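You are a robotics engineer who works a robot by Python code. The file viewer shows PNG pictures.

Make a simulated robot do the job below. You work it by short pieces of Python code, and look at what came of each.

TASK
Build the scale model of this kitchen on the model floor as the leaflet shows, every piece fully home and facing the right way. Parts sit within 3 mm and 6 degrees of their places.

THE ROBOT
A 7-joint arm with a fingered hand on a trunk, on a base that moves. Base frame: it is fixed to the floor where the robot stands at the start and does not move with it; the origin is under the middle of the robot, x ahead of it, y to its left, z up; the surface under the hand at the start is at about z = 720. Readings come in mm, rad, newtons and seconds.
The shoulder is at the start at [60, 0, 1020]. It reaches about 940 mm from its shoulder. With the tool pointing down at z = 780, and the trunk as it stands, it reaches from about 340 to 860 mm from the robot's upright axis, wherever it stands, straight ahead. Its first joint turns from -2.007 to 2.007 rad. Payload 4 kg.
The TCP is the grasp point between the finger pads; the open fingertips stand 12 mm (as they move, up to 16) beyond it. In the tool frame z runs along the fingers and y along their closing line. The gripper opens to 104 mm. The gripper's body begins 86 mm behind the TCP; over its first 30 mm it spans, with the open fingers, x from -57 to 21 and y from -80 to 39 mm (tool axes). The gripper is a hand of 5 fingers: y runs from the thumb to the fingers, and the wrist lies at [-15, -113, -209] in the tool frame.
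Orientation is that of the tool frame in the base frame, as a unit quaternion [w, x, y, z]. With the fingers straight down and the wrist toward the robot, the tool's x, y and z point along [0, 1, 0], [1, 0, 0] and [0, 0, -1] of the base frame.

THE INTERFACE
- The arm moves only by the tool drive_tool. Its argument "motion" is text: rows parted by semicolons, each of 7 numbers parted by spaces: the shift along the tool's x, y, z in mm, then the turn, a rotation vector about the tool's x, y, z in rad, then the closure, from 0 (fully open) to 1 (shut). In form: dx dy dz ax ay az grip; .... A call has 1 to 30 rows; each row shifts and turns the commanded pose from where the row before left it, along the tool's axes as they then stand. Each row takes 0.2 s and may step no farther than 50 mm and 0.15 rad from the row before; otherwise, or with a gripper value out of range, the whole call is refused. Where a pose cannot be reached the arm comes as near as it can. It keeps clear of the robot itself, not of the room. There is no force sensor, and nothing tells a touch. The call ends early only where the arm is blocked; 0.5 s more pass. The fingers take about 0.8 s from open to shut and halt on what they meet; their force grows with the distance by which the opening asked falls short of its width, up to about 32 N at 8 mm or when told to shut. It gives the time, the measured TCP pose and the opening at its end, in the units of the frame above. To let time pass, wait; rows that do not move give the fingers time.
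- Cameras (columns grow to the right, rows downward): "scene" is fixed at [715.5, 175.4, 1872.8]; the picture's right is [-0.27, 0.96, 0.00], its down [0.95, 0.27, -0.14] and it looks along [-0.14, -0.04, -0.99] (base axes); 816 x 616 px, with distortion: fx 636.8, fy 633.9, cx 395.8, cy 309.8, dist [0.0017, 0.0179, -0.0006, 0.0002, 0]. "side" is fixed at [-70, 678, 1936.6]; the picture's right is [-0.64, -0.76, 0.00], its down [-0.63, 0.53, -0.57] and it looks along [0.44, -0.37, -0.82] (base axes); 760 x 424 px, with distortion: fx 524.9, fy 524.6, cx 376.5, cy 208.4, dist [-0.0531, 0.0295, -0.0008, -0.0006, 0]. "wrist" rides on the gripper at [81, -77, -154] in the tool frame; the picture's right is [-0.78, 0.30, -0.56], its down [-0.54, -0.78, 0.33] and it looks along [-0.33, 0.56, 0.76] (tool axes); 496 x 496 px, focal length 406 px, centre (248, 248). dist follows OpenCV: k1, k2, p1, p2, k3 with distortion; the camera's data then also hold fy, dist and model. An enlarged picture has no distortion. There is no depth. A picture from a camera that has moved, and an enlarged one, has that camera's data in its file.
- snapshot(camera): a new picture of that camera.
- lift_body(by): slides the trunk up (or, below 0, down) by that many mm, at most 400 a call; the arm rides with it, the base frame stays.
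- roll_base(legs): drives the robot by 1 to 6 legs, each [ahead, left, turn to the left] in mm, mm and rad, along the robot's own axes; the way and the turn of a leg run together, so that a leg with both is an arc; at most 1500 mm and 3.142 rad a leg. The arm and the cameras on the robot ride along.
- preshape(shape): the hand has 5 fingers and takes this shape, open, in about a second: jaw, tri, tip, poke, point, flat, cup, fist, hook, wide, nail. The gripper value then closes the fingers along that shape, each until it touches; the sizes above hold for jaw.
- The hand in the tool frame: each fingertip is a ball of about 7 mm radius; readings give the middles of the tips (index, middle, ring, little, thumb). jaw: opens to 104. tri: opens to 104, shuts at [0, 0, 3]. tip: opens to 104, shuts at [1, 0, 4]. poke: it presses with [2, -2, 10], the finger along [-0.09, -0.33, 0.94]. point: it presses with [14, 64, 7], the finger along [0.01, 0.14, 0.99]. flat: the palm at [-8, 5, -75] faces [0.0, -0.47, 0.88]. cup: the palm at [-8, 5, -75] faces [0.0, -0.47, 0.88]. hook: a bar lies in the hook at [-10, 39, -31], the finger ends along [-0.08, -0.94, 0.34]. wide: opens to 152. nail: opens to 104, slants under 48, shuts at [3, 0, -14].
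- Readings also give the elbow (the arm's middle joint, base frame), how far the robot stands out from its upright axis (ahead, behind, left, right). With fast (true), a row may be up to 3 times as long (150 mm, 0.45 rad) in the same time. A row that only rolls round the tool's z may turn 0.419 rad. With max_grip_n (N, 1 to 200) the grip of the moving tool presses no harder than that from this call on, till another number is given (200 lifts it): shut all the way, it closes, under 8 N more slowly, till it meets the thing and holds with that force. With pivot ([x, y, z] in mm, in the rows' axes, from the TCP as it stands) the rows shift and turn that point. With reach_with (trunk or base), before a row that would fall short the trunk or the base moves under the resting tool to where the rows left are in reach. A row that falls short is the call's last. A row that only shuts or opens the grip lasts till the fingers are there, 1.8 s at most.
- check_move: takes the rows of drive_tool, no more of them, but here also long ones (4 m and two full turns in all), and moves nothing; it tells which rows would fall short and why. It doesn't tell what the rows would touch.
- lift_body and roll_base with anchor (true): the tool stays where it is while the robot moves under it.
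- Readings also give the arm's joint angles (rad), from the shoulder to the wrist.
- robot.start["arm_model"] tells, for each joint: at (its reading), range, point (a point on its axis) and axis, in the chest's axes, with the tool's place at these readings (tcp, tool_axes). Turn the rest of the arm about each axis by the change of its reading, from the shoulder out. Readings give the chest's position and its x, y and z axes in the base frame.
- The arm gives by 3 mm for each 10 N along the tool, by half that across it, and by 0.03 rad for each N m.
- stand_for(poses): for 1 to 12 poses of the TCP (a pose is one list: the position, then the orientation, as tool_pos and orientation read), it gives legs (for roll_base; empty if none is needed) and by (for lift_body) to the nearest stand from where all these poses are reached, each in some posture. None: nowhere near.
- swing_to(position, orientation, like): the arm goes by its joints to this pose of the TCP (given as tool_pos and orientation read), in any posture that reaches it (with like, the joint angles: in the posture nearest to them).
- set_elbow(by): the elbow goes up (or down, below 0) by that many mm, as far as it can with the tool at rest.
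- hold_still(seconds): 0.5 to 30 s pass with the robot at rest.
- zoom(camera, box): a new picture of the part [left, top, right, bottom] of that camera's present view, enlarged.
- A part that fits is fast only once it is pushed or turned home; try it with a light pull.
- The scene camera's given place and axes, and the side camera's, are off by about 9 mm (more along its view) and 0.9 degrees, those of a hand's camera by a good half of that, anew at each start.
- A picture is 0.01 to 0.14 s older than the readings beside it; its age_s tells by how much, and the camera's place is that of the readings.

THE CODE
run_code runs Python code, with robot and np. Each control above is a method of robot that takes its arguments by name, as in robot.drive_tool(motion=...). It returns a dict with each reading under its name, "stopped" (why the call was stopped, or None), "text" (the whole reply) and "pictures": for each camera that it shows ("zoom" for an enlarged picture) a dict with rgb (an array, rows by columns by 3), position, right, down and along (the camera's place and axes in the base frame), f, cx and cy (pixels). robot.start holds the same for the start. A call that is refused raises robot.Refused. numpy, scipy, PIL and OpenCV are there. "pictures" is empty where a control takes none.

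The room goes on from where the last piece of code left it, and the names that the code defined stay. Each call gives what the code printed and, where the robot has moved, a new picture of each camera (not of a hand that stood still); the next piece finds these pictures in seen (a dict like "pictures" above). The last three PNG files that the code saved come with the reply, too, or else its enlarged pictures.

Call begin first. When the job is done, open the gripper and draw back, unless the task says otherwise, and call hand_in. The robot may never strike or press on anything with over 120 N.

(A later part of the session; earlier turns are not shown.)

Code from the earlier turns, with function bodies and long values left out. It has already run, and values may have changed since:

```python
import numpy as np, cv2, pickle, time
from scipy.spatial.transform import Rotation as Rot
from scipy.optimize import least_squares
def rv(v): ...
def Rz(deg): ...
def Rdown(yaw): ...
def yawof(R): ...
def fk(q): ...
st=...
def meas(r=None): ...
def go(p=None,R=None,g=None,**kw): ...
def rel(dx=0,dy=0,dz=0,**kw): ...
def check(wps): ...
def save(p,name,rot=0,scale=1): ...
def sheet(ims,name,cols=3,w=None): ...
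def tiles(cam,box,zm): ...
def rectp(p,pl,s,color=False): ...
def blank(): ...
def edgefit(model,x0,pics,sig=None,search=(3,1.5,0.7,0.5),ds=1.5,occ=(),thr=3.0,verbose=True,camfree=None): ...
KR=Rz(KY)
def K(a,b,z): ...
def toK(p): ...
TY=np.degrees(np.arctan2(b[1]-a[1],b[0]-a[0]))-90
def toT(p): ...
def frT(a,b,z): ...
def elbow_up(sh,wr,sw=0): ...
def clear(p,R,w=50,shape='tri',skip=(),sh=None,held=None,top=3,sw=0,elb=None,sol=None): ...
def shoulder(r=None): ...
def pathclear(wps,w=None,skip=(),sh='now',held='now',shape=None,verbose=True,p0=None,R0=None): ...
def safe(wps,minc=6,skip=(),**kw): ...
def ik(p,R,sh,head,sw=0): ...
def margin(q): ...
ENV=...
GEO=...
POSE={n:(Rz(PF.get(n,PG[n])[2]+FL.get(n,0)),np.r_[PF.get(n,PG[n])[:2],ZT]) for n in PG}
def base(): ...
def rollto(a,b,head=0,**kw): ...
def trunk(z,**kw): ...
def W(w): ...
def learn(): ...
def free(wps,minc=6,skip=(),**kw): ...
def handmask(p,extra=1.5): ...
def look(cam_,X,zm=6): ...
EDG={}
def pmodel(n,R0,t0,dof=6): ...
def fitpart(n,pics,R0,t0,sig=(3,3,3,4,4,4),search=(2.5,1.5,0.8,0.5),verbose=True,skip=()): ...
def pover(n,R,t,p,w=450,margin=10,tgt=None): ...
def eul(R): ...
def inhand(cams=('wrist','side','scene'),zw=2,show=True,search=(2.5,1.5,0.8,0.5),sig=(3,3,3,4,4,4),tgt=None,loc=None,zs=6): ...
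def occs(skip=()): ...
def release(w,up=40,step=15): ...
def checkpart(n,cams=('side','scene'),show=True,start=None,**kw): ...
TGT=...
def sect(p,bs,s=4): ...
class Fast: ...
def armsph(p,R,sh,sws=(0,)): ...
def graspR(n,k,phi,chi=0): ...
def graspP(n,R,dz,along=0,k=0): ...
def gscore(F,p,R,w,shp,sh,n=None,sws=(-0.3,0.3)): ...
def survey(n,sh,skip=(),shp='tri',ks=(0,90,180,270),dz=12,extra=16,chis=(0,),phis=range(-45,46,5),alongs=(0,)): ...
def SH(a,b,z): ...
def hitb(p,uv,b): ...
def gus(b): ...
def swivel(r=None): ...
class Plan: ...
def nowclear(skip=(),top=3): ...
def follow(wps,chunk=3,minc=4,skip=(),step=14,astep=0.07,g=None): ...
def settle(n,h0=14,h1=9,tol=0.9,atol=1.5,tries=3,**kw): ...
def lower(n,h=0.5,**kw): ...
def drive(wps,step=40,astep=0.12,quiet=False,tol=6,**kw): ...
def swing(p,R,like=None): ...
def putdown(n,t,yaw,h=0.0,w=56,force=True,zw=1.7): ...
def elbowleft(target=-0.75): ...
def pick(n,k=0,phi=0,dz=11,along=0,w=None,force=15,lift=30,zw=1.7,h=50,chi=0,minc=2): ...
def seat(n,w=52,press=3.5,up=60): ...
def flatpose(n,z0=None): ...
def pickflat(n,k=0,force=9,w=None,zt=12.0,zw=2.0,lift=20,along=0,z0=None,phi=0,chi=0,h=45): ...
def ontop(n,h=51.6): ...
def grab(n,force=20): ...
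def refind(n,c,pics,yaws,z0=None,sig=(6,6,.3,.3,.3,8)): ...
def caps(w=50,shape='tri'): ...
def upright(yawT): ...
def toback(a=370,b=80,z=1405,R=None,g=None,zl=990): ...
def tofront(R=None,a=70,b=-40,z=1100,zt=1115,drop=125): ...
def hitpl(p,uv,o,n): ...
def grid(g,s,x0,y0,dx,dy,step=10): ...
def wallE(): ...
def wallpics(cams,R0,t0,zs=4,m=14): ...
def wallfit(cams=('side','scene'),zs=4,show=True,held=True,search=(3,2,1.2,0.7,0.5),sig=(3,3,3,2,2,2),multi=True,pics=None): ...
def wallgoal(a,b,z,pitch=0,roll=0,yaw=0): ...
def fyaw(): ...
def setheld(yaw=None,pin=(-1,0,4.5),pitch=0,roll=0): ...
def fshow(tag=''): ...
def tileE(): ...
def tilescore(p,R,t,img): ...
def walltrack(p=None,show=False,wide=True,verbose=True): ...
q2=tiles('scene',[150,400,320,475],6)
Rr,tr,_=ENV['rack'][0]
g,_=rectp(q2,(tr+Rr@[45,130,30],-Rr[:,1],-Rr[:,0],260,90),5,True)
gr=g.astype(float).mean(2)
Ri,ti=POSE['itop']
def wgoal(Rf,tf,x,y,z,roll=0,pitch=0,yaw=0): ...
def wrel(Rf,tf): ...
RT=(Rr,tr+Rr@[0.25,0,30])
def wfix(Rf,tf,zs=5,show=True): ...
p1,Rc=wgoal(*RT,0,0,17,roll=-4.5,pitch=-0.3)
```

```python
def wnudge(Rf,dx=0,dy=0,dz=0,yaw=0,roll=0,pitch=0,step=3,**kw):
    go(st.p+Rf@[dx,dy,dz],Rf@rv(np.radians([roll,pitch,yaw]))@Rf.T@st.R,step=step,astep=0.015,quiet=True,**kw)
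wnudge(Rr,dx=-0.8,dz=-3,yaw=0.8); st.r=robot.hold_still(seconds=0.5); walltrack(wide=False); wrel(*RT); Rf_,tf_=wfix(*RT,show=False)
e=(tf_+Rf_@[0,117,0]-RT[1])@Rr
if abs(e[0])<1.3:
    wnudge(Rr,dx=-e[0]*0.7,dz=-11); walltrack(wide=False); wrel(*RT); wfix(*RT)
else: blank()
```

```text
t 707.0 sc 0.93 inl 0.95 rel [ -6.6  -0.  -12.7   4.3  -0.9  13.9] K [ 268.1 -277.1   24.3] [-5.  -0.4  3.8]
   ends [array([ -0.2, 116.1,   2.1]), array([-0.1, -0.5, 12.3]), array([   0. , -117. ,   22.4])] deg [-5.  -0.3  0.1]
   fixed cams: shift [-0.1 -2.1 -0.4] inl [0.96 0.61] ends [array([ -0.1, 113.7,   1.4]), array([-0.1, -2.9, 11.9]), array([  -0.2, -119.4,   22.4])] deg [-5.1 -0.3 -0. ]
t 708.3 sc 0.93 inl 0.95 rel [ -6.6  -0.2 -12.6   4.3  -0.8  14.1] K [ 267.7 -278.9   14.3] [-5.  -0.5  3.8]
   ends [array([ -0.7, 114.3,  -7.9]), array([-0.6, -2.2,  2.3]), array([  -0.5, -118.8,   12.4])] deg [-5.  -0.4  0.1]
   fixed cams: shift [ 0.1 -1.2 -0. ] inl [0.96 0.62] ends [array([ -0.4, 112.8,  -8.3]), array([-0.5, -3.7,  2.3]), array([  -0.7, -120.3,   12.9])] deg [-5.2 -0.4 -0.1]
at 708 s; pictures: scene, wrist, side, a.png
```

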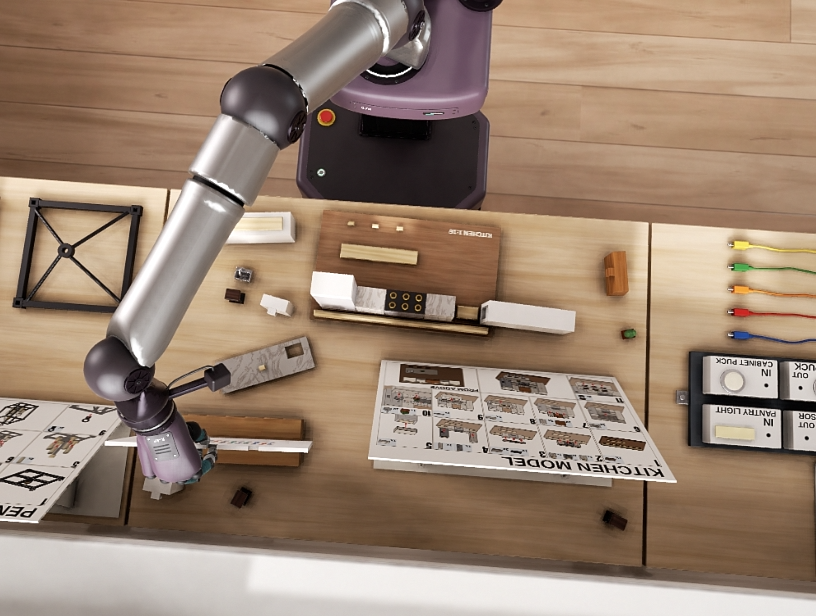

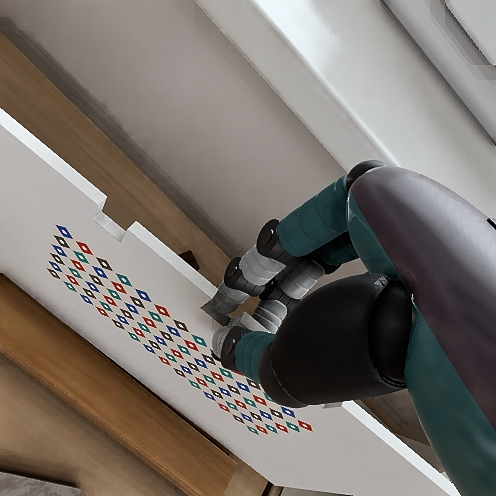

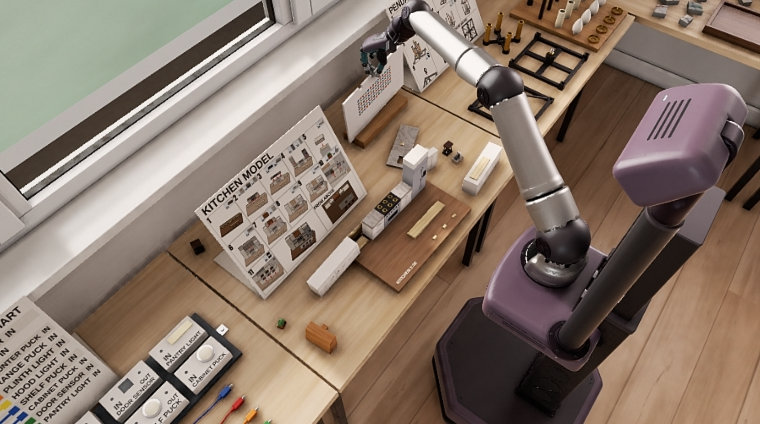

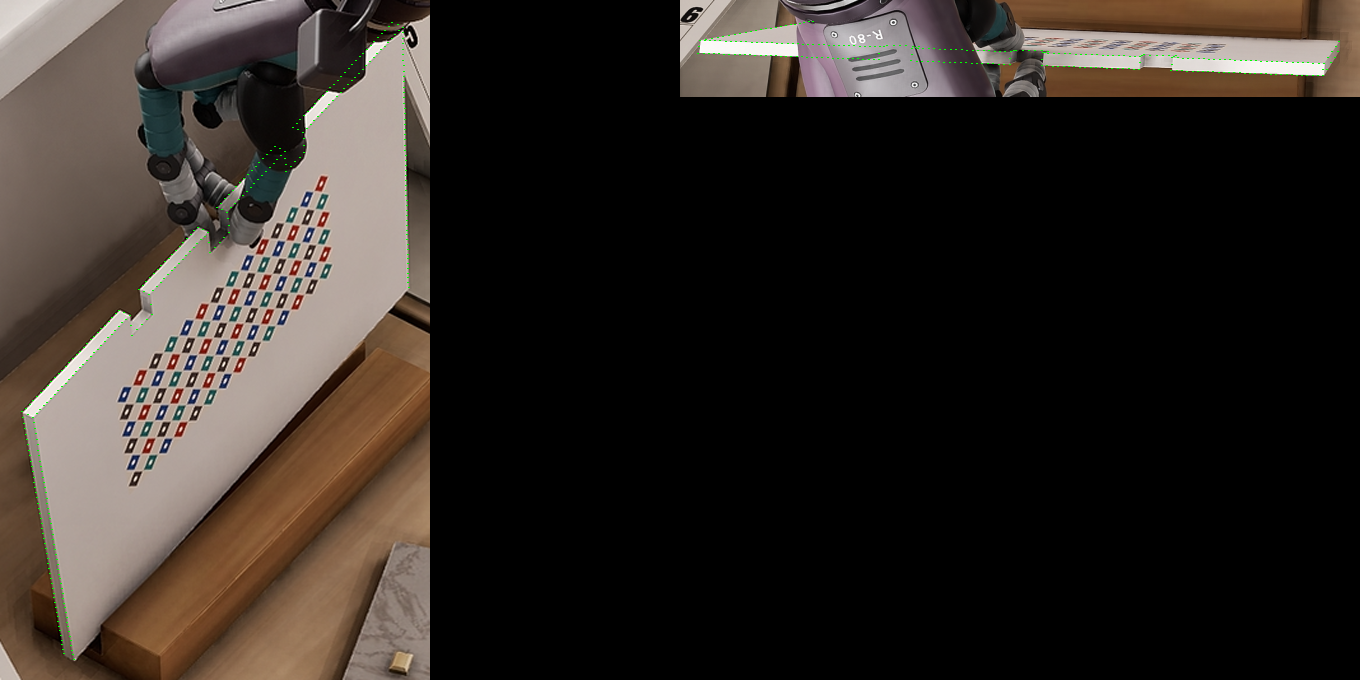

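```python
wnudge(Rr,dx=0.4,dz=-15); walltrack(wide=False); wrel(*RT)
wnudge(Rr,dy=-12,dz=-10,roll=3); walltrack(wide=False); wrel(*RT)
R_,t_=POSE['wall']
if ((t_-RT[1])@Rr)[2]<-19:
    go(g=W(34),quiet=True); st.held=None
    rel(dz=45,step=12,quiet=True); learn()
    pp=wallfit(held=False)
```

```text
t 709.8 sc 0.93 inl 0.95 rel [ -6.1  -0.2 -12.6   4.4  -0.8  14. ] K [ 268.4 -278.5   -0.7] [-4.5 -0.4  3.8]
   ends [array([ -0. , 114.7, -22. ]), array([  0.1,  -1.9, -12.7]), array([   0.2, -118.6,   -3.4])] deg [-4.6 -0.3  0.1]
t 711.4 sc 0.93 inl 0.96 rel [ -4.6  -0.6 -12.5   4.7  -0.7  13.8] K [ 268.3 -277.2  -11. ] [-0.3 -0.3  4. ]
   ends [array([ -0.6, 116.4, -23.6]), array([  0.1,  -0.6, -23. ]), array([   0.8, -117.6,  -22.3])] deg [-0.3 -0.3  0.3]
inl [0.43 0.37]
  K [ 274.28 -276.11  -11.74] deg [ 0.08 -1.81  3.7 ] T [ 833.01 -262.2   726.35]
at 714 s; pictures: scene, wrist, side, a.png
```

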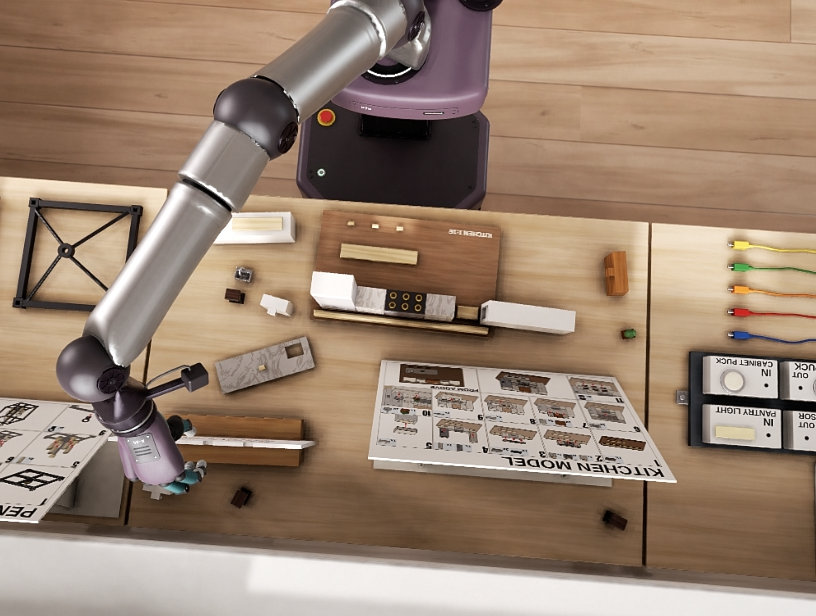

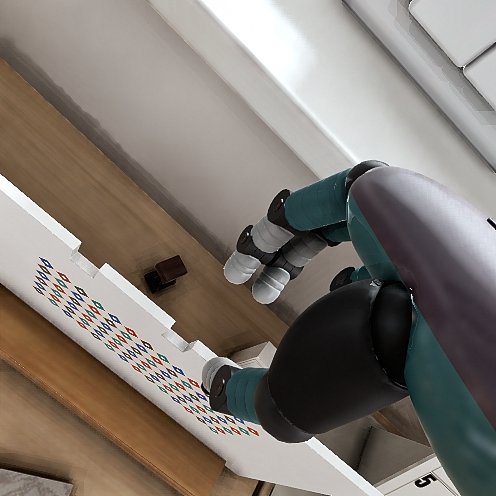

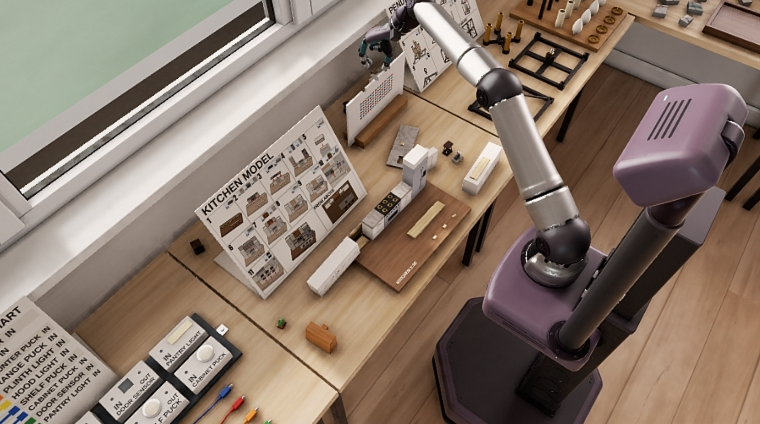

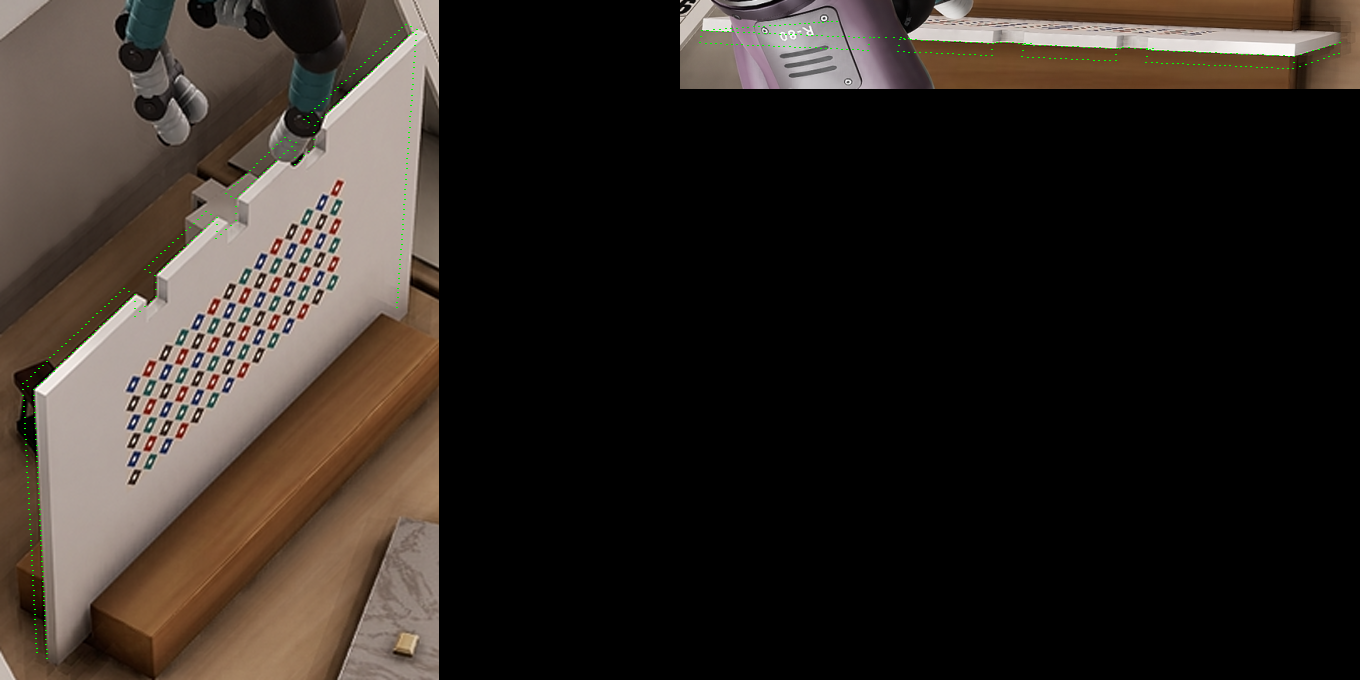

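```python
free([(st.p+[0,0,50],st.R,st.g),(frT(640,-260,1000),Rdown(TY),st.g)],minc=3,quiet=True)
POSE['wall']=(Rr@rv([0,np.radians(-2),0]),tr+Rr@[0.8,0,6]); pp=wallfit(held=False,show=False)
print(GEO['pantry'])
a=tiles('scene',[440,270,590,360],6); b=tiles('side',[295,200,380,305],6); handmask(a); handmask(b)
# corners of upper side face in scene picture
R0=KR@rv(np.radians([-97.5,0,0])); t0=K(0,143,0)+R0@[0,-27.5,0]
best=None
for db in(-4,0,4):
  for da in(-3,0,3):
    R_,t_=fitpart('pantry',[a,b],R0,t0+KR@[da,db,0],sig=(5,5,3,3,2,3),search=(4,2.5,1.5,0.8,0.5),verbose=False); sc=np.mean(edgefit.inl)
    if best is None or sc>best[0]: best=(sc,R_,t_)
POSE['pantry']=best[1:]; print(best[0],toK(best[2]),eul(KR.T@best[1]))
sheet([pover('pantry',*best[1:],p_,w=680) for p_ in(a,b)],'b.png')
for n in['cabB','ct1','cook','ct2','fridge','ofc']:
    old=POSE[n]; checkpart(n,show=False,sig=(1.5,1.5,1.5,2,2,2),verbose=False); POSE[n]=old
```

```text
clear [(39.1, 'wall/hand'), (84.0, 'sill/hand'), (114.6, 'room/hand'), (165.1, 'ofc/hand')]
inl [0.86 0.78]
  K [ 268.37 -276.79  -12.06] deg [ 0.07 -1.78  3.69] T [ 827.08 -262.68  726.04]
[[-18.0, 18.0, -27.0, 27.0, 0, 154.5]]
0.8473154362416108 [ -0.18 140.4   30.15] [-97.87   0.15   0.04]
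cabB off [0.02 0.28 0.49] deg [-0.06  0.05  0.16]
cabB T [570.42  83.37 738.58] yaw 10.5 tilt 0.1
ct1 off [0.04 0.4  0.75] deg [0.05 0.91 1.2 ]
ct1 T [570.42  83.47 790.44] yaw 11.0 tilt 0.9
cook off [ 0.03 -0.11  0.41] deg [-0.6   1.59 -0.36]
cook T [568.3   23.14 790.11] yaw 10.6 tilt 1.7
ct2 off [ 0.41 -0.36  0.63] deg [-0.19  0.61 -1.06]
ct2 T [566.36 -36.89 790.32] yaw 9.2 tilt 0.6
fridge off [-0.27 -0.22  0.41] deg [-0.07  0.09  0.24]
fridge T [564.04 -94.51 738.5 ] yaw 10.6 tilt 0.1
ofc off [0.23 0.34 0.75] deg [ 0.12 -0.69  0.32]
ofc T [564.3  -94.26 873.14] yaw 10.8 tilt 0.7
at 717 s; pictures: scene, wrist, side, b.png
```

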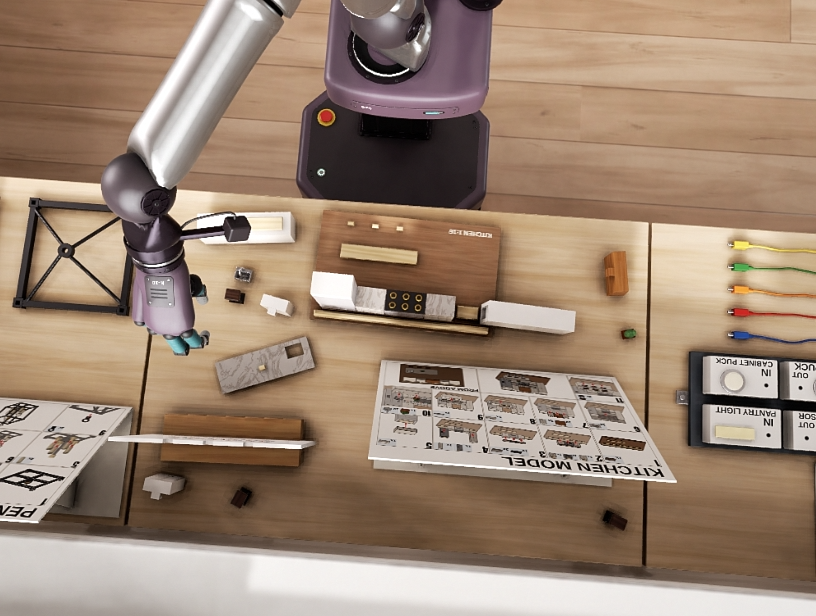

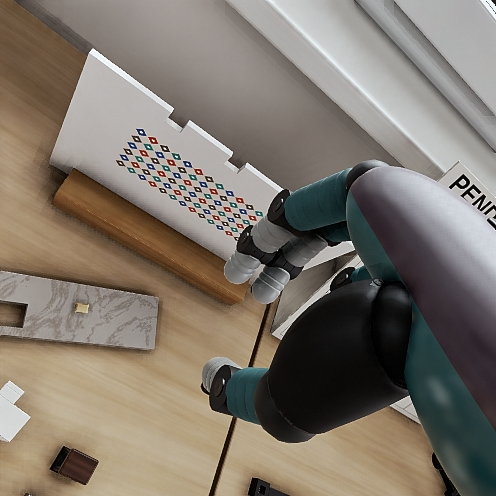

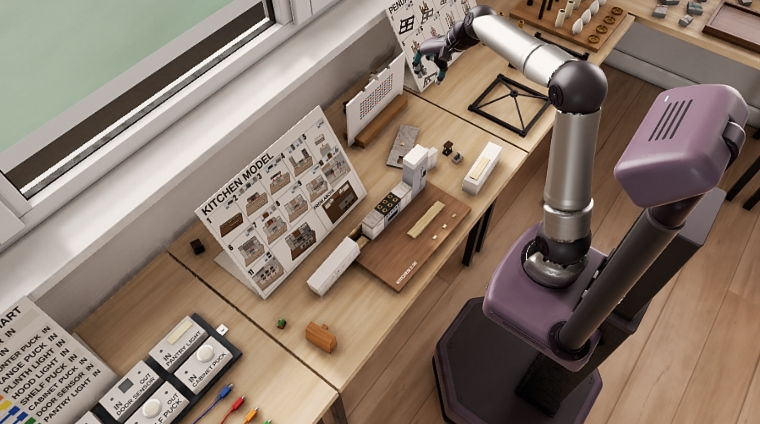

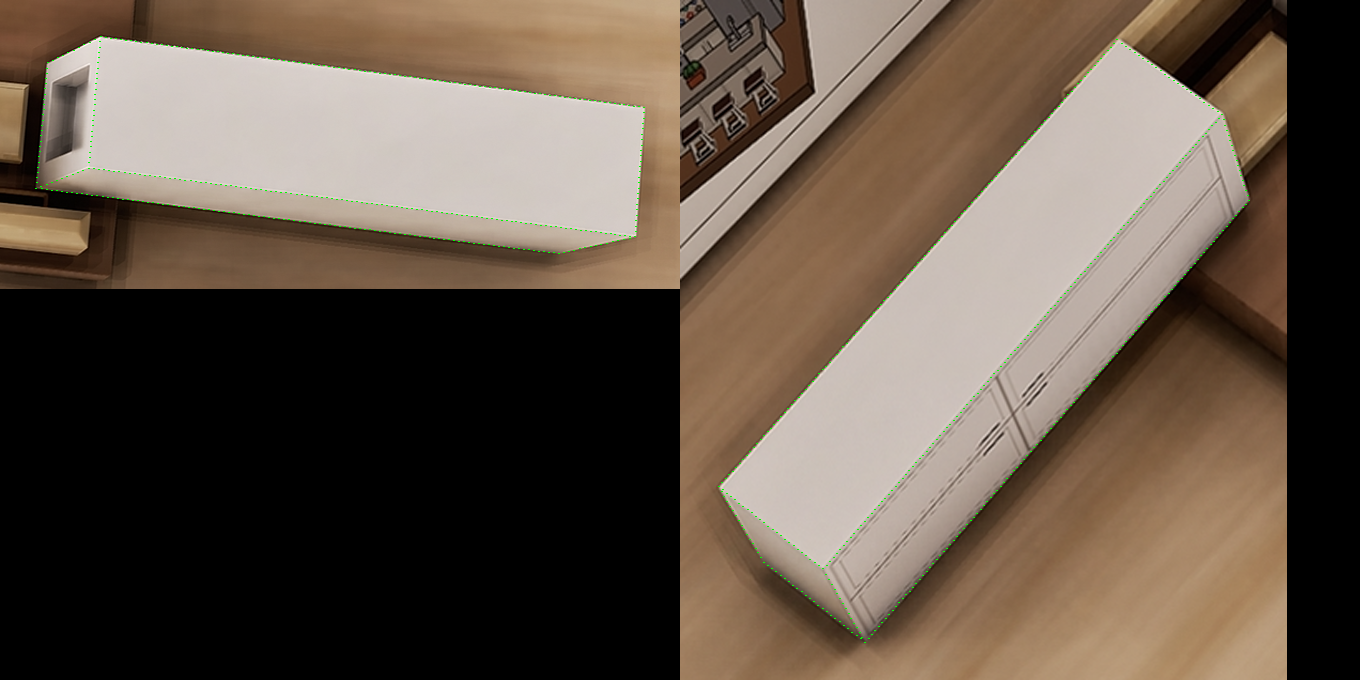

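```python
def gpose(Rp,tp,phi,y,z,chi=0):
    R=Rp@Rdown(0)@rv([0,np.radians(phi),0])@rv([np.radians(chi),0,0]); return tp+Rp@[0,y,z]-R@[0,0,3.5],R
Rp,tp=POSE['pantry']; Rg,tg=TGT['pantry']
print(toK(tg))
for phi in (-45,-52,-60,45,52,60):
    p_,R_=gpose(Rp,tp,phi,-3,137); p2,R2_=gpose(Rg,tg,phi,-3,137)
    print(phi,toT(R_[:,2]),clear(p_,R_,54),'|',toT(R2_[:,2]),clear(p2,R2_,54,skip=('pantry',)))
```

```text
[  0.   112.55   0.  ]
-45 [-0.02 -0.6   0.8 ] [(-31.1, 'table/hand'), (8.6, 'pantry/hand'), (20.8, 'plant/hand')] | [-0.02 -0.71 -0.71] [(70.7, 'ct1/hand'), (79.0, 'cabB/hand'), (99.1, 'floor/hand')]
-52 [-0.02 -0.5   0.86] [(-27.4, 'table/hand'), (8.6, 'pantry/hand'), (25.6, 'leaflet/hand')] | [-0.03 -0.79 -0.62] [(69.7, 'ct1/hand'), (78.0, 'cabB/hand'), (98.4, 'floor/hand')]
-60 [-0.01 -0.38  0.93] [(-24.6, 'table/hand'), (8.6, 'pantry/hand'), (25.9, 'leaflet/hand')] | [-0.03 -0.87 -0.5 ] [(68.7, 'ct1/hand'), (77.0, 'cabB/hand'), (96.9, 'hood/hand')]
45 [-0.03 -0.8  -0.6 ] [(8.6, 'pantry/hand'), (17.6, 'table/hand'), (25.6, 'hood/hand')] | [ 0.02  0.71 -0.71] [(64.1, 'ct1/hand'), (67.1, 'cook/hand'), (69.4, 'cabB/hand')]
52 [-0.03 -0.72 -0.7 ] [(8.6, 'pantry/hand'), (18.3, 'table/hand'), (33.2, 'hood/hand')] | [ 0.03  0.79 -0.62] [(57.6, 'ct1/hand'), (61.1, 'cook/hand'), (62.8, 'cabB/hand')]
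60 [-0.02 -0.61 -0.79] [(8.6, 'pantry/hand'), (19.2, 'table/hand'), (41.8, 'hood/hand')] | [ 0.03  0.87 -0.5 ] [(48.8, 'ofc/hand'), (50.2, 'ct1/hand'), (54.8, 'cook/hand')]
at 717 s; pictures: none, as the robot has not moved
```

```python
def track(poses,sh,head,q0,sw=0):
    Rc=Rz(head); q=np.array(q0); out=[]
    for p,R in poses:
        pc=(p-sh)@Rc+[59.2,0,0.2]; Rl=Rc.T@R; wr=p+R@np.array([-15,-113,-209.]); e=elbow_up(np.array(sh,float),wr,sw)
        if e is None: return None
        ec=(e-sh)@Rc+[59.2,0,0.2]
        def f(q):
            a,b,c=fk(q); return np.r_[a-pc,200*Rot.from_matrix(b@Rl.T).as_rotvec(),0.3*(c[3]-ec)]
        q=least_squares(f,q,max_nfev=25).x; out.append(q)
    return np.array(out)
PHI=56
def ppose(ang,bb,zz):  # pantry tilted by ang to the left, its bottom-left edge at b=bb,z=zz
    R=KR@rv(np.radians([-ang,0,0])); return R,K(0,bb,zz)-R@[0,27,0]
e0=toK(tp+Rp@[0,27,0]); print(e0)
seq=[(97.87,e0[1],e0[2]),(85,e0[1],e0[2]+1),(70,e0[1]+2,6),(55,e0[1]+5,9),(40,e0[1]+10,12),(25,e0[1]+15,15),(12,e0[1]+18,18),(0,e0[1]+18,20)]
PS=[gpose(*ppose(*s),PHI,-2,137) for s in seq]+[gpose(*ppose(0,139.6,0),PHI,-2,137)]
for p_,R_ in PS: print(toT(p_).round(0),clear(p_,R_,40,held=('pantry',R_.T@0*np.eye(3) if False else None,None) if False else None,skip=('pantry',)))
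for (a_,b_,z_) in [(40,120,1000),(40,220,1000),(40,300,1000),(0,200,950),(80,200,1100),(80,200,1200),(80,100,1200),(80,300,1200)]:
    sh=frT(a_+59,b_,z_)
    for q0 in ik(*PS[0],sh,TY,0):
        Q=track(PS,sh,TY,q0)
        if Q is not None: print((a_,b_,z_),'min margin %.2f'%min(margin(q) for q in Q),'min|q6| %.2f'%abs(Q[:,5]).min(),Q[0].round(1),Q[-1].round(1))
```

```text
[ -0.24 136.7    3.4 ]
[578. 302. 754.] [(17.9, 'table/hand'), (37.4, 'hood/hand'), (53.7, 'leaflet/hand')]
[578. 295. 786.] [(51.4, 'table/hand'), (70.9, 'leaflet/hand'), (73.9, 'hood/hand')]
[577. 281. 822.] [(88.4, 'leaflet/hand'), (88.4, 'table/hand'), (104.6, 'floor/hand')]
[576. 260. 853.] [(103.8, 'leaflet/hand'), (107.7, 'floor/hand'), (121.7, 'table/hand')]
[576. 235. 877.] [(112.9, 'floor/hand'), (115.3, 'leaflet/hand'), (116.8, 'ct1/hand')]
[575. 205. 893.] [(101.2, 'ct1/hand'), (109.5, 'cabB/hand'), (117.3, 'floor/hand')]
[574. 175. 899.] [(87.2, 'ct1/hand'), (94.1, 'cabB/hand'), (106.7, 'cook/hand')]
[573. 146. 897.] [(73.7, 'ct1/hand'), (79.0, 'cabB/hand'), (79.4, 'ofc/hand')]
[572. 131. 877.] [(53.9, 'ct1/hand'), (58.1, 'ofc/hand'), (58.2, 'cook/hand')]
(40, 120, 1000) min margin 0.58 min|q6| 0.14 [-0.7  0.9  0.   1.6 -1.2  1.   1.4] [ 0.4  0.6 -0.   2.  -1.6 -1.   1.8]
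(40, 120, 1000) min margin 0.61 min|q6| 0.14 [-0.7  0.9  0.   1.6  1.9 -1.  -1.7] [ 0.4  0.6 -0.   2.   1.6  1.  -1.3]
(40, 220, 1000) min margin 0.62 min|q6| 0.09 [-0.5  0.9  0.   1.8 -1.5  0.9  1.5] [ 0.6  0.7 -0.   1.8  1.4  1.1 -1.2]
(40, 220, 1000) min margin -1.66 min|q6| 0.09 [-0.5  0.9  0.   1.8  1.7 -0.9 -1.6] [ 0.6  0.7 -0.   1.8  4.5 -1.1 -4.4]
(40, 300, 1000) min margin 0.48 min|q6| 0.12 [-0.3  0.8  0.   1.9 -1.7  0.8  1.6] [ 0.8  0.8 -0.   1.6 -1.9 -1.2  2. ]
(40, 300, 1000) min margin 0.62 min|q6| 0.12 [-0.3  0.8  0.   1.9  1.4 -0.8 -1.5] [ 0.8  0.8 -0.   1.6  1.2  1.2 -1.2]
(0, 200, 950) min margin 0.66 min|q6| 0.28 [-0.5  0.8  0.   1.7 -1.3  0.9  1.3] [ 0.6  0.7 -0.   1.7  1.4  1.1 -1.1]
(0, 200, 950) min margin -1.64 min|q6| 0.28 [-0.5  0.8  0.   1.7  1.8 -0.9 -1.8] [ 0.6  0.7 -0.   1.7  4.5 -1.1 -4.2]
(80, 200, 1100) min margin -1.92 min|q6| 0.28 [-0.6  1.1  0.   1.8 -1.6  0.9  1.8] [ 0.7  0.9 -0.   1.9 -4.8  1.1  4.7]
(80, 200, 1100) min margin 0.47 min|q6| 0.28 [-0.6  1.1  0.   1.8  1.6 -0.9 -1.3] [ 0.7  0.9 -0.   1.9 -1.6 -1.1  1.6]
(80, 200, 1200) min margin -1.85 min|q6| 0.52 [-0.6  1.4  0.   1.6 -1.6  0.9  1.9] [ 0.7  1.2 -0.   1.7 -4.7  1.1  4.6]
(80, 200, 1200) min margin 0.55 min|q6| 0.52 [-0.6  1.4  0.   1.6  1.5 -0.9 -1.2] [ 0.7  1.2 -0.   1.7 -1.6 -1.1  1.4]
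(80, 100, 1200) min margin -1.55 min|q6| 0.47 [-0.8  1.4  0.   1.3 -1.3  1.   1.7] [ 0.4  1.2 -0.   1.9 -4.4  1.1  4.4]
(80, 100, 1200) min margin 0.55 min|q6| 0.47 [-0.8  1.4  0.   1.3  1.8 -1.  -1.4] [ 0.4  1.2 -0.   1.9 -1.3 -1.1  1.3]
(80, 300, 1200) min margin 0.58 min|q6| 0.51 [-0.4  1.4  0.   1.7  1.2 -0.9 -1. ] [ 0.8  1.3 -0.   1.5 -1.8 -1.2  1.6]
(80, 300, 1200) min margin -2.10 min|q6| 0.51 [-0.4  1.4  0.   1.7 -2.   0.9  2.1] [ 0.8  1.3 -0.   1.5 -5.   1.2  4.8]
at 717 s; pictures: none, as the robot has not moved
```

```python
free([(frT(600,-60,1020),Rdown(TY),W(54))],minc=20,quiet=True)
trunk(1060,anchor=True); trunk(1200); rollto(80,200)
pg,Rg_=PS[0]; pre=pg-Rg_[:,2]*60+[0,0,150]
sol=ik(pre,Rg_,shoulder(),base()[1],0); print(sol); like=[s for s in sol if s[5]<0][0]
swing(pre,Rg_,like=like)
free([(pg-Rg_[:,2]*60,Rg_,W(54))],minc=10); print(swivel())
blank()
```

```text
clear [(109.8, 'ofc/hand'), (126.3, 'fridge/hand'), (162.7, 'wall/hand'), (170.4, 'leaflet/hand')]
chest [82.7, -20.8, 1058.8] tcp [ 598.9   68.8 1019.8]
chest [83.2, -20.6, 1197.8] tcp [ 600.2   68.6 1160.4]
base (array([ 80.7 , 200.28]), np.float64(0.42906131680902426)) tcpT [ 608.22  177.95 1161.4 ] yawT 0.2
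[array([-0.69,  0.86,  0.  ,  1.81, -1.34,  0.96,  1.58]), array([-0.69,  0.86,  0.  ,  1.8 ,  1.8 , -0.96, -1.56])]
Traceback (most recent call last):
  File "code135", line 5, in <module>
    swing(pre,Rg_,like=like)
    ~~~~~^^^^^^^^^^^^^^^^^^^
Refused: it found no way there; nothing moved
at 725 s; pictures: scene, wrist, side
```

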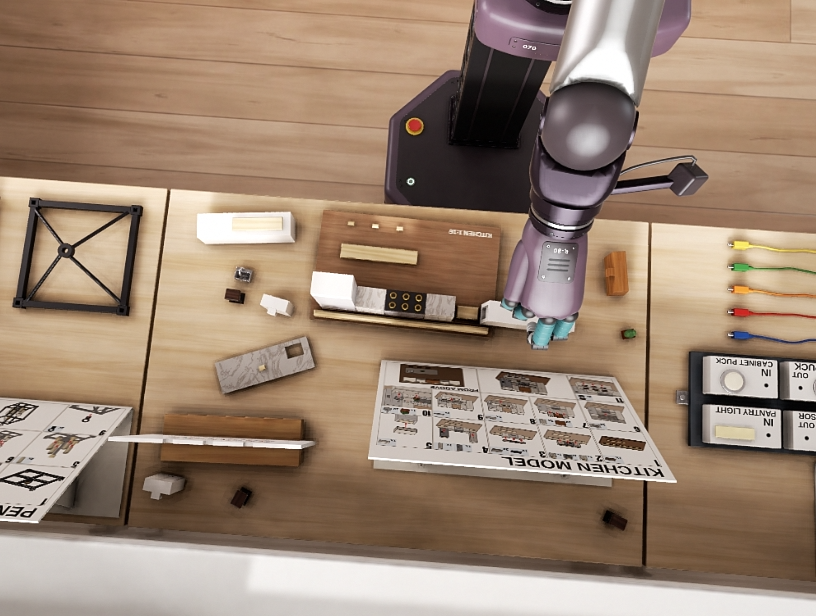

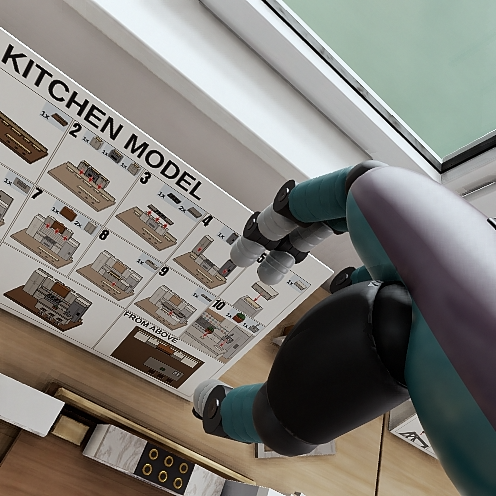

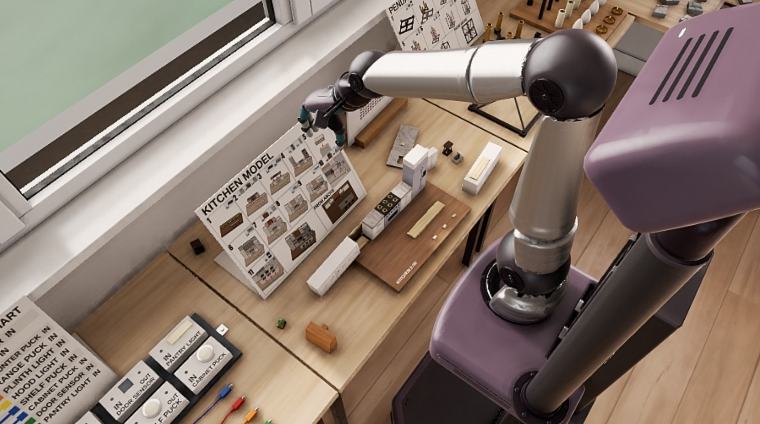

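```python
print(np.array(st.r['joint angles']))
free([(frT(560,205,1150),Rdown(TY),W(54))],minc=10)
try:
    sol=ik(frT(540,205,930),Rdown(TY),shoulder(),base()[1],0); print(sol)
    swing(frT(540,205,930),Rdown(TY),like=[s for s in sol if s[5]<0][0])
except robot.Refused as e: print(e)
blank()
```

```text
[ 0.18  0.14  0.07  1.95  0.13  0.41 -0.2 ]
clear [(240.9, 'leaflet/hand'), (280.6, 'strut/hand'), (345.3, 'pantry/hand'), (350.4, 'ofc/hand')]
 t=726 pos [ 503.8  320.8 1151.6] err [0.59 0.79 1.6 ] aerr [0.   0.   0.15] yaw 12.5 w 53.7 q [ 0.12  0.02  0.08  2.12  0.05  0.36 -0.08] 
[array([ 0.05,  0.64,  0.  ,  2.29, -0.06, -0.43,  0.02])]
swing t=728 pos [483.3 315.4 930.2] err [-0.37 -0.34  0.2 ] aerr [-0.09  0.07  0.15] yaw 12.5 w 53.7 q [ 0.05  0.63  0.01  2.29 -0.04 -0.42 -0.  ]
at 728 s; pictures: scene, wrist, side
```

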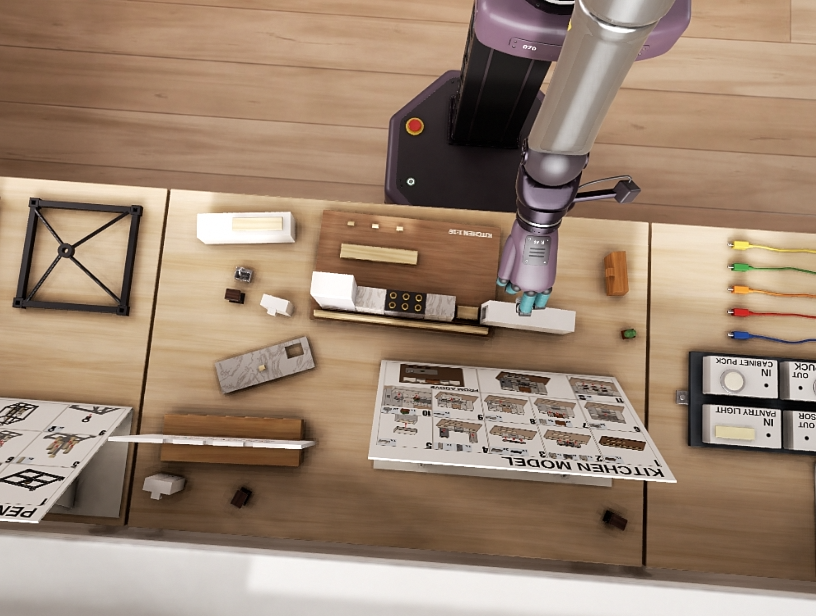

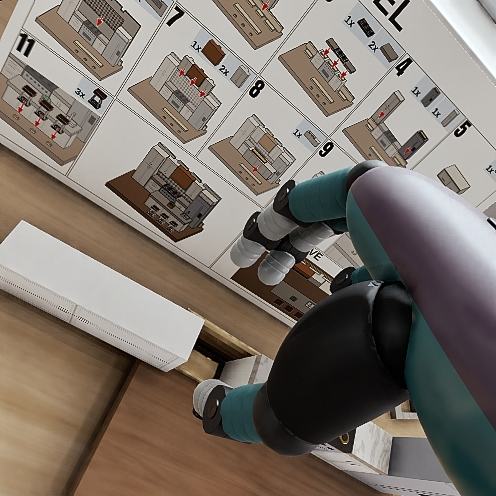

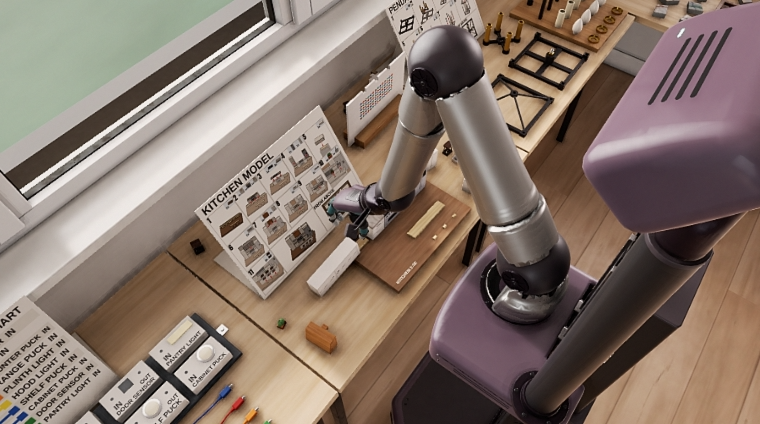

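```python
free([(pg-Rg_[:,2]*60+[0,0,70],Rg_,W(54)),(pg-Rg_[:,2]*45,Rg_,W(54))],minc=10); print('sw',swivel(),nowclear())
check([(p_,R_,0.5) for p_,R_ in PS])
wp=look('wrist',pg,1.4); R1,t1=fitpart('pantry',[wp],Rp,tp,sig=(2,2,2,.2,.2,.2)); print((t1-tp)@KR)
save(pover('pantry',R1,t1,wp,w=600),'a.png')
```

```text
clear [(14.5, 'pantry/hand'), (44.6, 'hood/hand'), (51.4, 'table/hand'), (79.5, 'leaflet/hand')]
 t=731 pos [496.3 448.1 787.5] err [ 1.72  0.27 -0.08] aerr [-0.09  0.22  0.21] yaw 10.6 w 53.7 q [-1.48  1.78 -1.04  1.61  0.72  0.44  0.41] 
sw -1.3555522737648995 [(13.2, 'pantry/hand'), (45.2, 'hood/hand'), (51.1, 'table/hand')]
every row is in reach
fingertips at the last pose, as now bent (base frame): [[562.0, 264.0, 882.0], [565.0, 255.0, 867.0], [534.0, 190.0, 887.0], [535.0, 178.0, 881.0], [495.0, 246.0, 875.0]]
fit [-1.07  0.51  1.1  -0.19 -0.08  0.02] sd [0.24 0.3  0.3  0.14 0.14 0.1 ] inl wr:155/162
[-0.93  0.73  1.37]
at 731 s; pictures: scene, wrist, side, a.png
```

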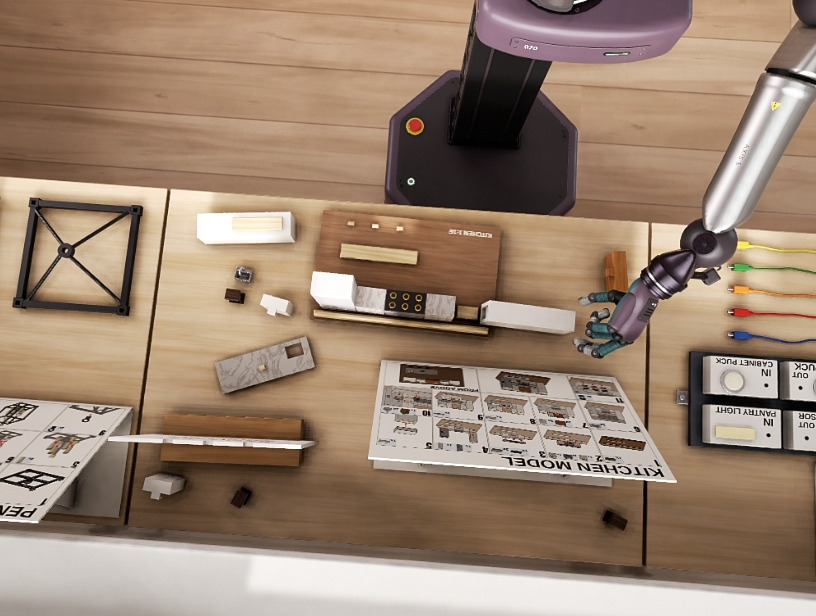

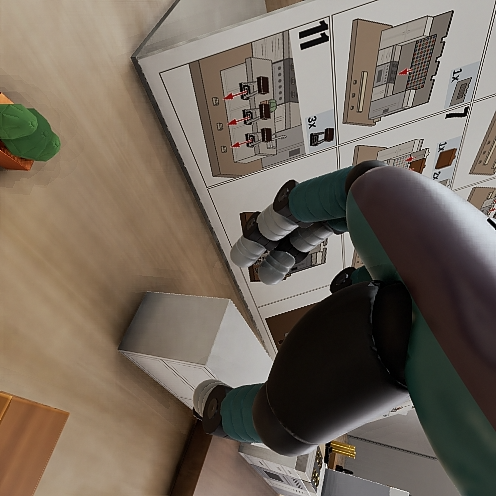

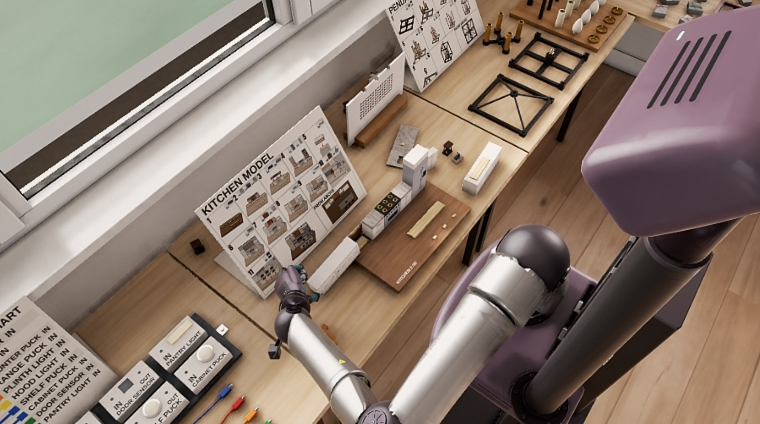

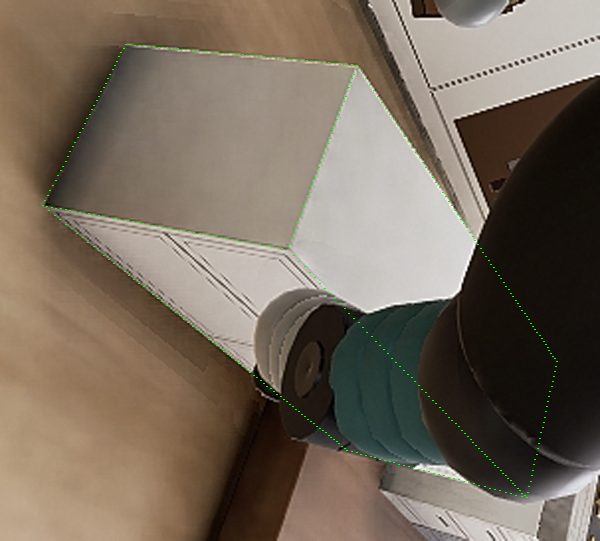

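```python
up=np.array([0,0,60.])
free([(st.p+[0,0,40],Rg_,st.g)],minc=5,quiet=True)
for p_,R_ in PS[1:]:
    free([(p_+up,R_,st.g)],minc=10,quiet=True,astep=0.09); print(toT(st.p).round(0),'sw %.2f'%swivel(),np.array(st.r['joint angles']),toT(np.array(st.r['elbow'])).round(0),(meas()[0]-st.p).round(1))
blank()
```

```text
clear [(18.4, 'pantry/hand'), (50.9, 'hood/hand'), (58.0, 'table/hand'), (77.8, 'leaflet/hand')]
clear [(44.7, 'pantry/hand'), (82.4, 'hood/hand'), (86.7, 'leaflet/hand'), (111.4, 'table/hand')]
[578. 295. 846.] sw -0.91 [-1.24  1.34 -0.84  1.91  0.71  0.03  0.13] [ 253.  523. 1278.] [-0.4 -0.5  0. ]
clear [(61.4, 'pantry/hand'), (98.1, 'leaflet/hand'), (116.4, 'hood/hand'), (141.6, 'strut/hand')]
[577. 282. 881.] sw -0.44 [-0.82  0.94 -0.52  2.07  0.5  -0.27  0.04] [ 336.  407. 1401.] [-0.7  1.  -0.6]
clear [(95.1, 'pantry/hand'), (115.3, 'leaflet/hand'), (144.3, 'strut/hand'), (149.4, 'floor/hand')]
[576. 260. 913.] sw -0.11 [-0.28  0.73 -0.16  2.16  0.08 -0.37  0.16] [ 367.  267. 1458.] [ 0.3 -1.6  0.2]
clear [(120.9, 'pantry/hand'), (130.1, 'leaflet/hand'), (159.0, 'floor/hand'), (167.5, 'ct1/hand')]
[575. 235. 937.] sw 0.15 [ 0.33  0.69  0.24  2.19 -0.44 -0.39  0.41] [ 355.  130. 1466.] [-1.9  0.1 -0. ]
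clear [(137.9, 'pantry/hand'), (141.2, 'leaflet/hand'), (157.5, 'ct1/hand')]
[575. 205. 952.] sw 0.50 [ 0.93  0.87  0.66  2.13 -1.03 -0.27  0.72] [ 304.  -16. 1422.] [ 0.2  0.5 -0.4]
clear [(146.3, 'pantry/hand'), (146.5, 'ct1/hand'), (147.4, 'leaflet/hand')]
[573. 175. 959.] sw 0.61 [ 1.13  1.01  0.7   2.03 -1.8  -0.38  1.4 ] [ 270.  -67. 1380.] [-1.4 -1.2  0. ]
clear [(122.9, 'ofc/hand'), (133.5, 'ct1/hand'), (135.4, 'fridge/hand'), (141.0, 'cabB/hand')]
[572. 146. 957.] sw 0.53 [ 1.13  1.08  0.57  1.9  -1.98 -0.68  1.62] [ 278.  -82. 1361.] [-1.7 -0.9  0.6]
clear [(98.5, 'ofc/hand'), (110.9, 'fridge/hand'), (113.5, 'ct1/hand')]
[572. 131. 937.] sw 0.53 [ 1.13  1.14  0.54  1.84 -2.01 -0.7   1.62] [ 280.  -87. 1347.] [ 1.  -0.3  1.6]
at 742 s; pictures: scene, wrist, side
```

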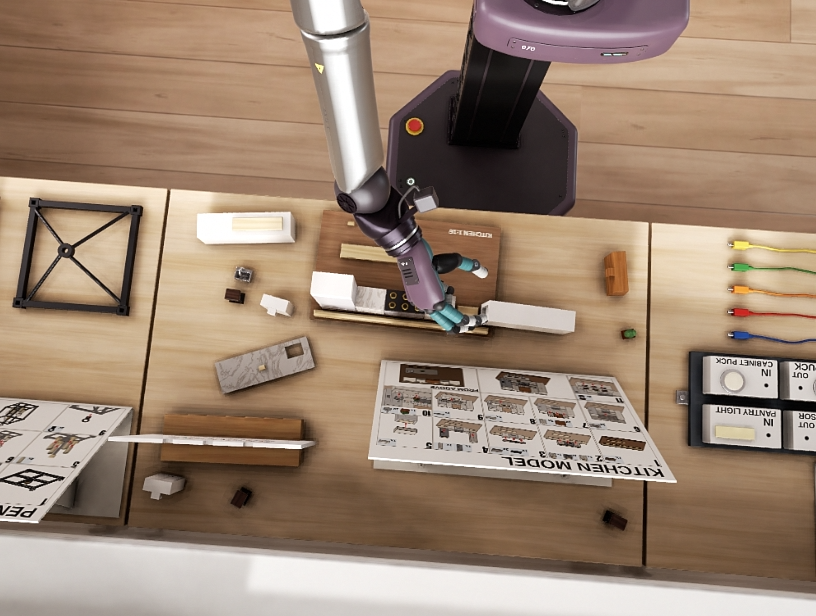

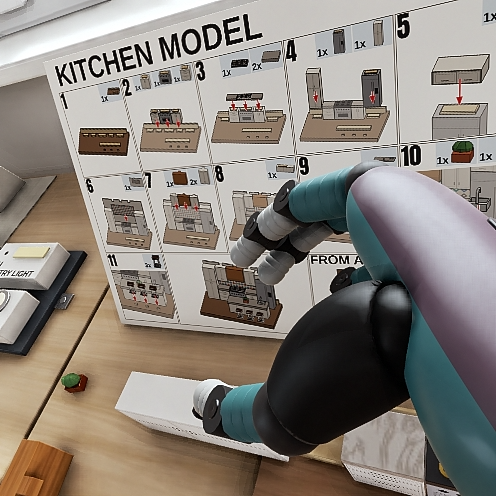

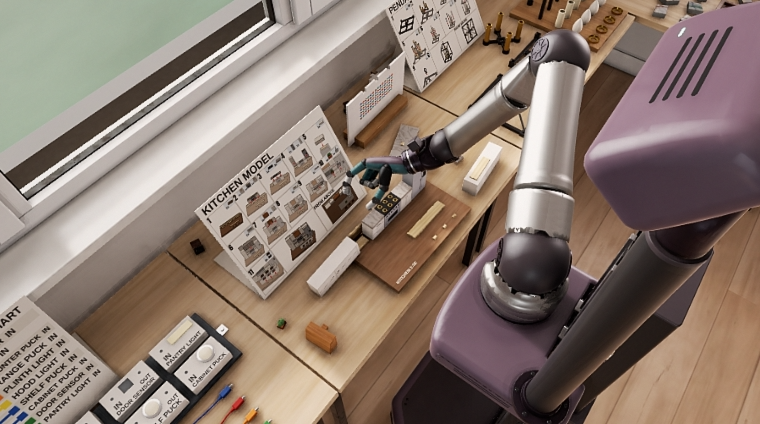

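```python
free([(p_+up,R_,st.g) for p_,R_ in PS[-2:0:-1]]+[(pg-Rg_[:,2]*45+[0,0,20],Rg_,st.g)],minc=8,astep=0.1)
free([(pg-Rg_[:,2]*20,Rg_,st.g)],minc=3,step=12,quiet=True)
safe([(pg+KR@[-0.5,0,0.5],Rg_,st.g)],minc=3,step=8)
grab('pantry',15)
go(*PS[1],step=8,astep=0.05); learn()
inhand(cams=('wrist','side','scene'),zw=1.3,zs=4,search=(4,2.5,1.5,0.8,0.5),sig=(4,4,4,6,6,6))
```

```text
clear [(26.4, 'pantry/hand'), (60.3, 'hood/hand'), (71.4, 'table/hand'), (80.9, 'leaflet/hand')]
 t=748 pos [494.8 448.2 807.7] err [0.22 0.37 0.12] aerr [-0.23 -0.24 -0.05] yaw 10.3 w 53.7 q [-1.51  1.78 -1.09  1.65  0.8   0.47  0.33] 
clear [(8.6, 'pantry/hand'), (32.7, 'table/hand'), (36.6, 'hood/hand')]
clear [(8.2, 'pantry/hand'), (18.4, 'table/hand'), (36.5, 'hood/hand')]
 t=751 pos [499.2 417.  755. ] err [-0.3  -1.2   0.43] aerr [-0.23 -0.24 -0.05] yaw 10.3 w 53.7 q [-1.45  1.86 -0.99  1.61  0.73  0.36  0.45] 
grip w 31.7 [[8.7, 21.7, 4.3], [-7.5, 21.9, 4.4], [1.5, -24.3, 2.9]]
 t=755 pos [502.3 413.4 785.1] err [ 1.16  1.38 -1.28] aerr [ 0.04  0.17 -0.04] yaw 10.3 w 31.7 q [-1.22  1.51 -0.79  1.8   0.72 -0.    0.25] 
fit [-1.55  0.51 -0.53  0.73 -0.05 -0.17] sd [0.46 0.3  0.67 0.32 0.23 0.24] inl wr:96/104
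in hand: shift [ 1.48 -1.63  0.88] turn [-0.08  0.71  0.23]
fit [ 1.01 -0.88 -0.62  0.14 -0.09  0.37] sd [0.05 0.11 0.18 0.19 0.1  0.07] inl si:124/139 sc:97/194
fixed cams - wrist (K axes) [ 1.34 -1.03 -0.79]
at 755 s; pictures: scene, wrist, side, a.png
```

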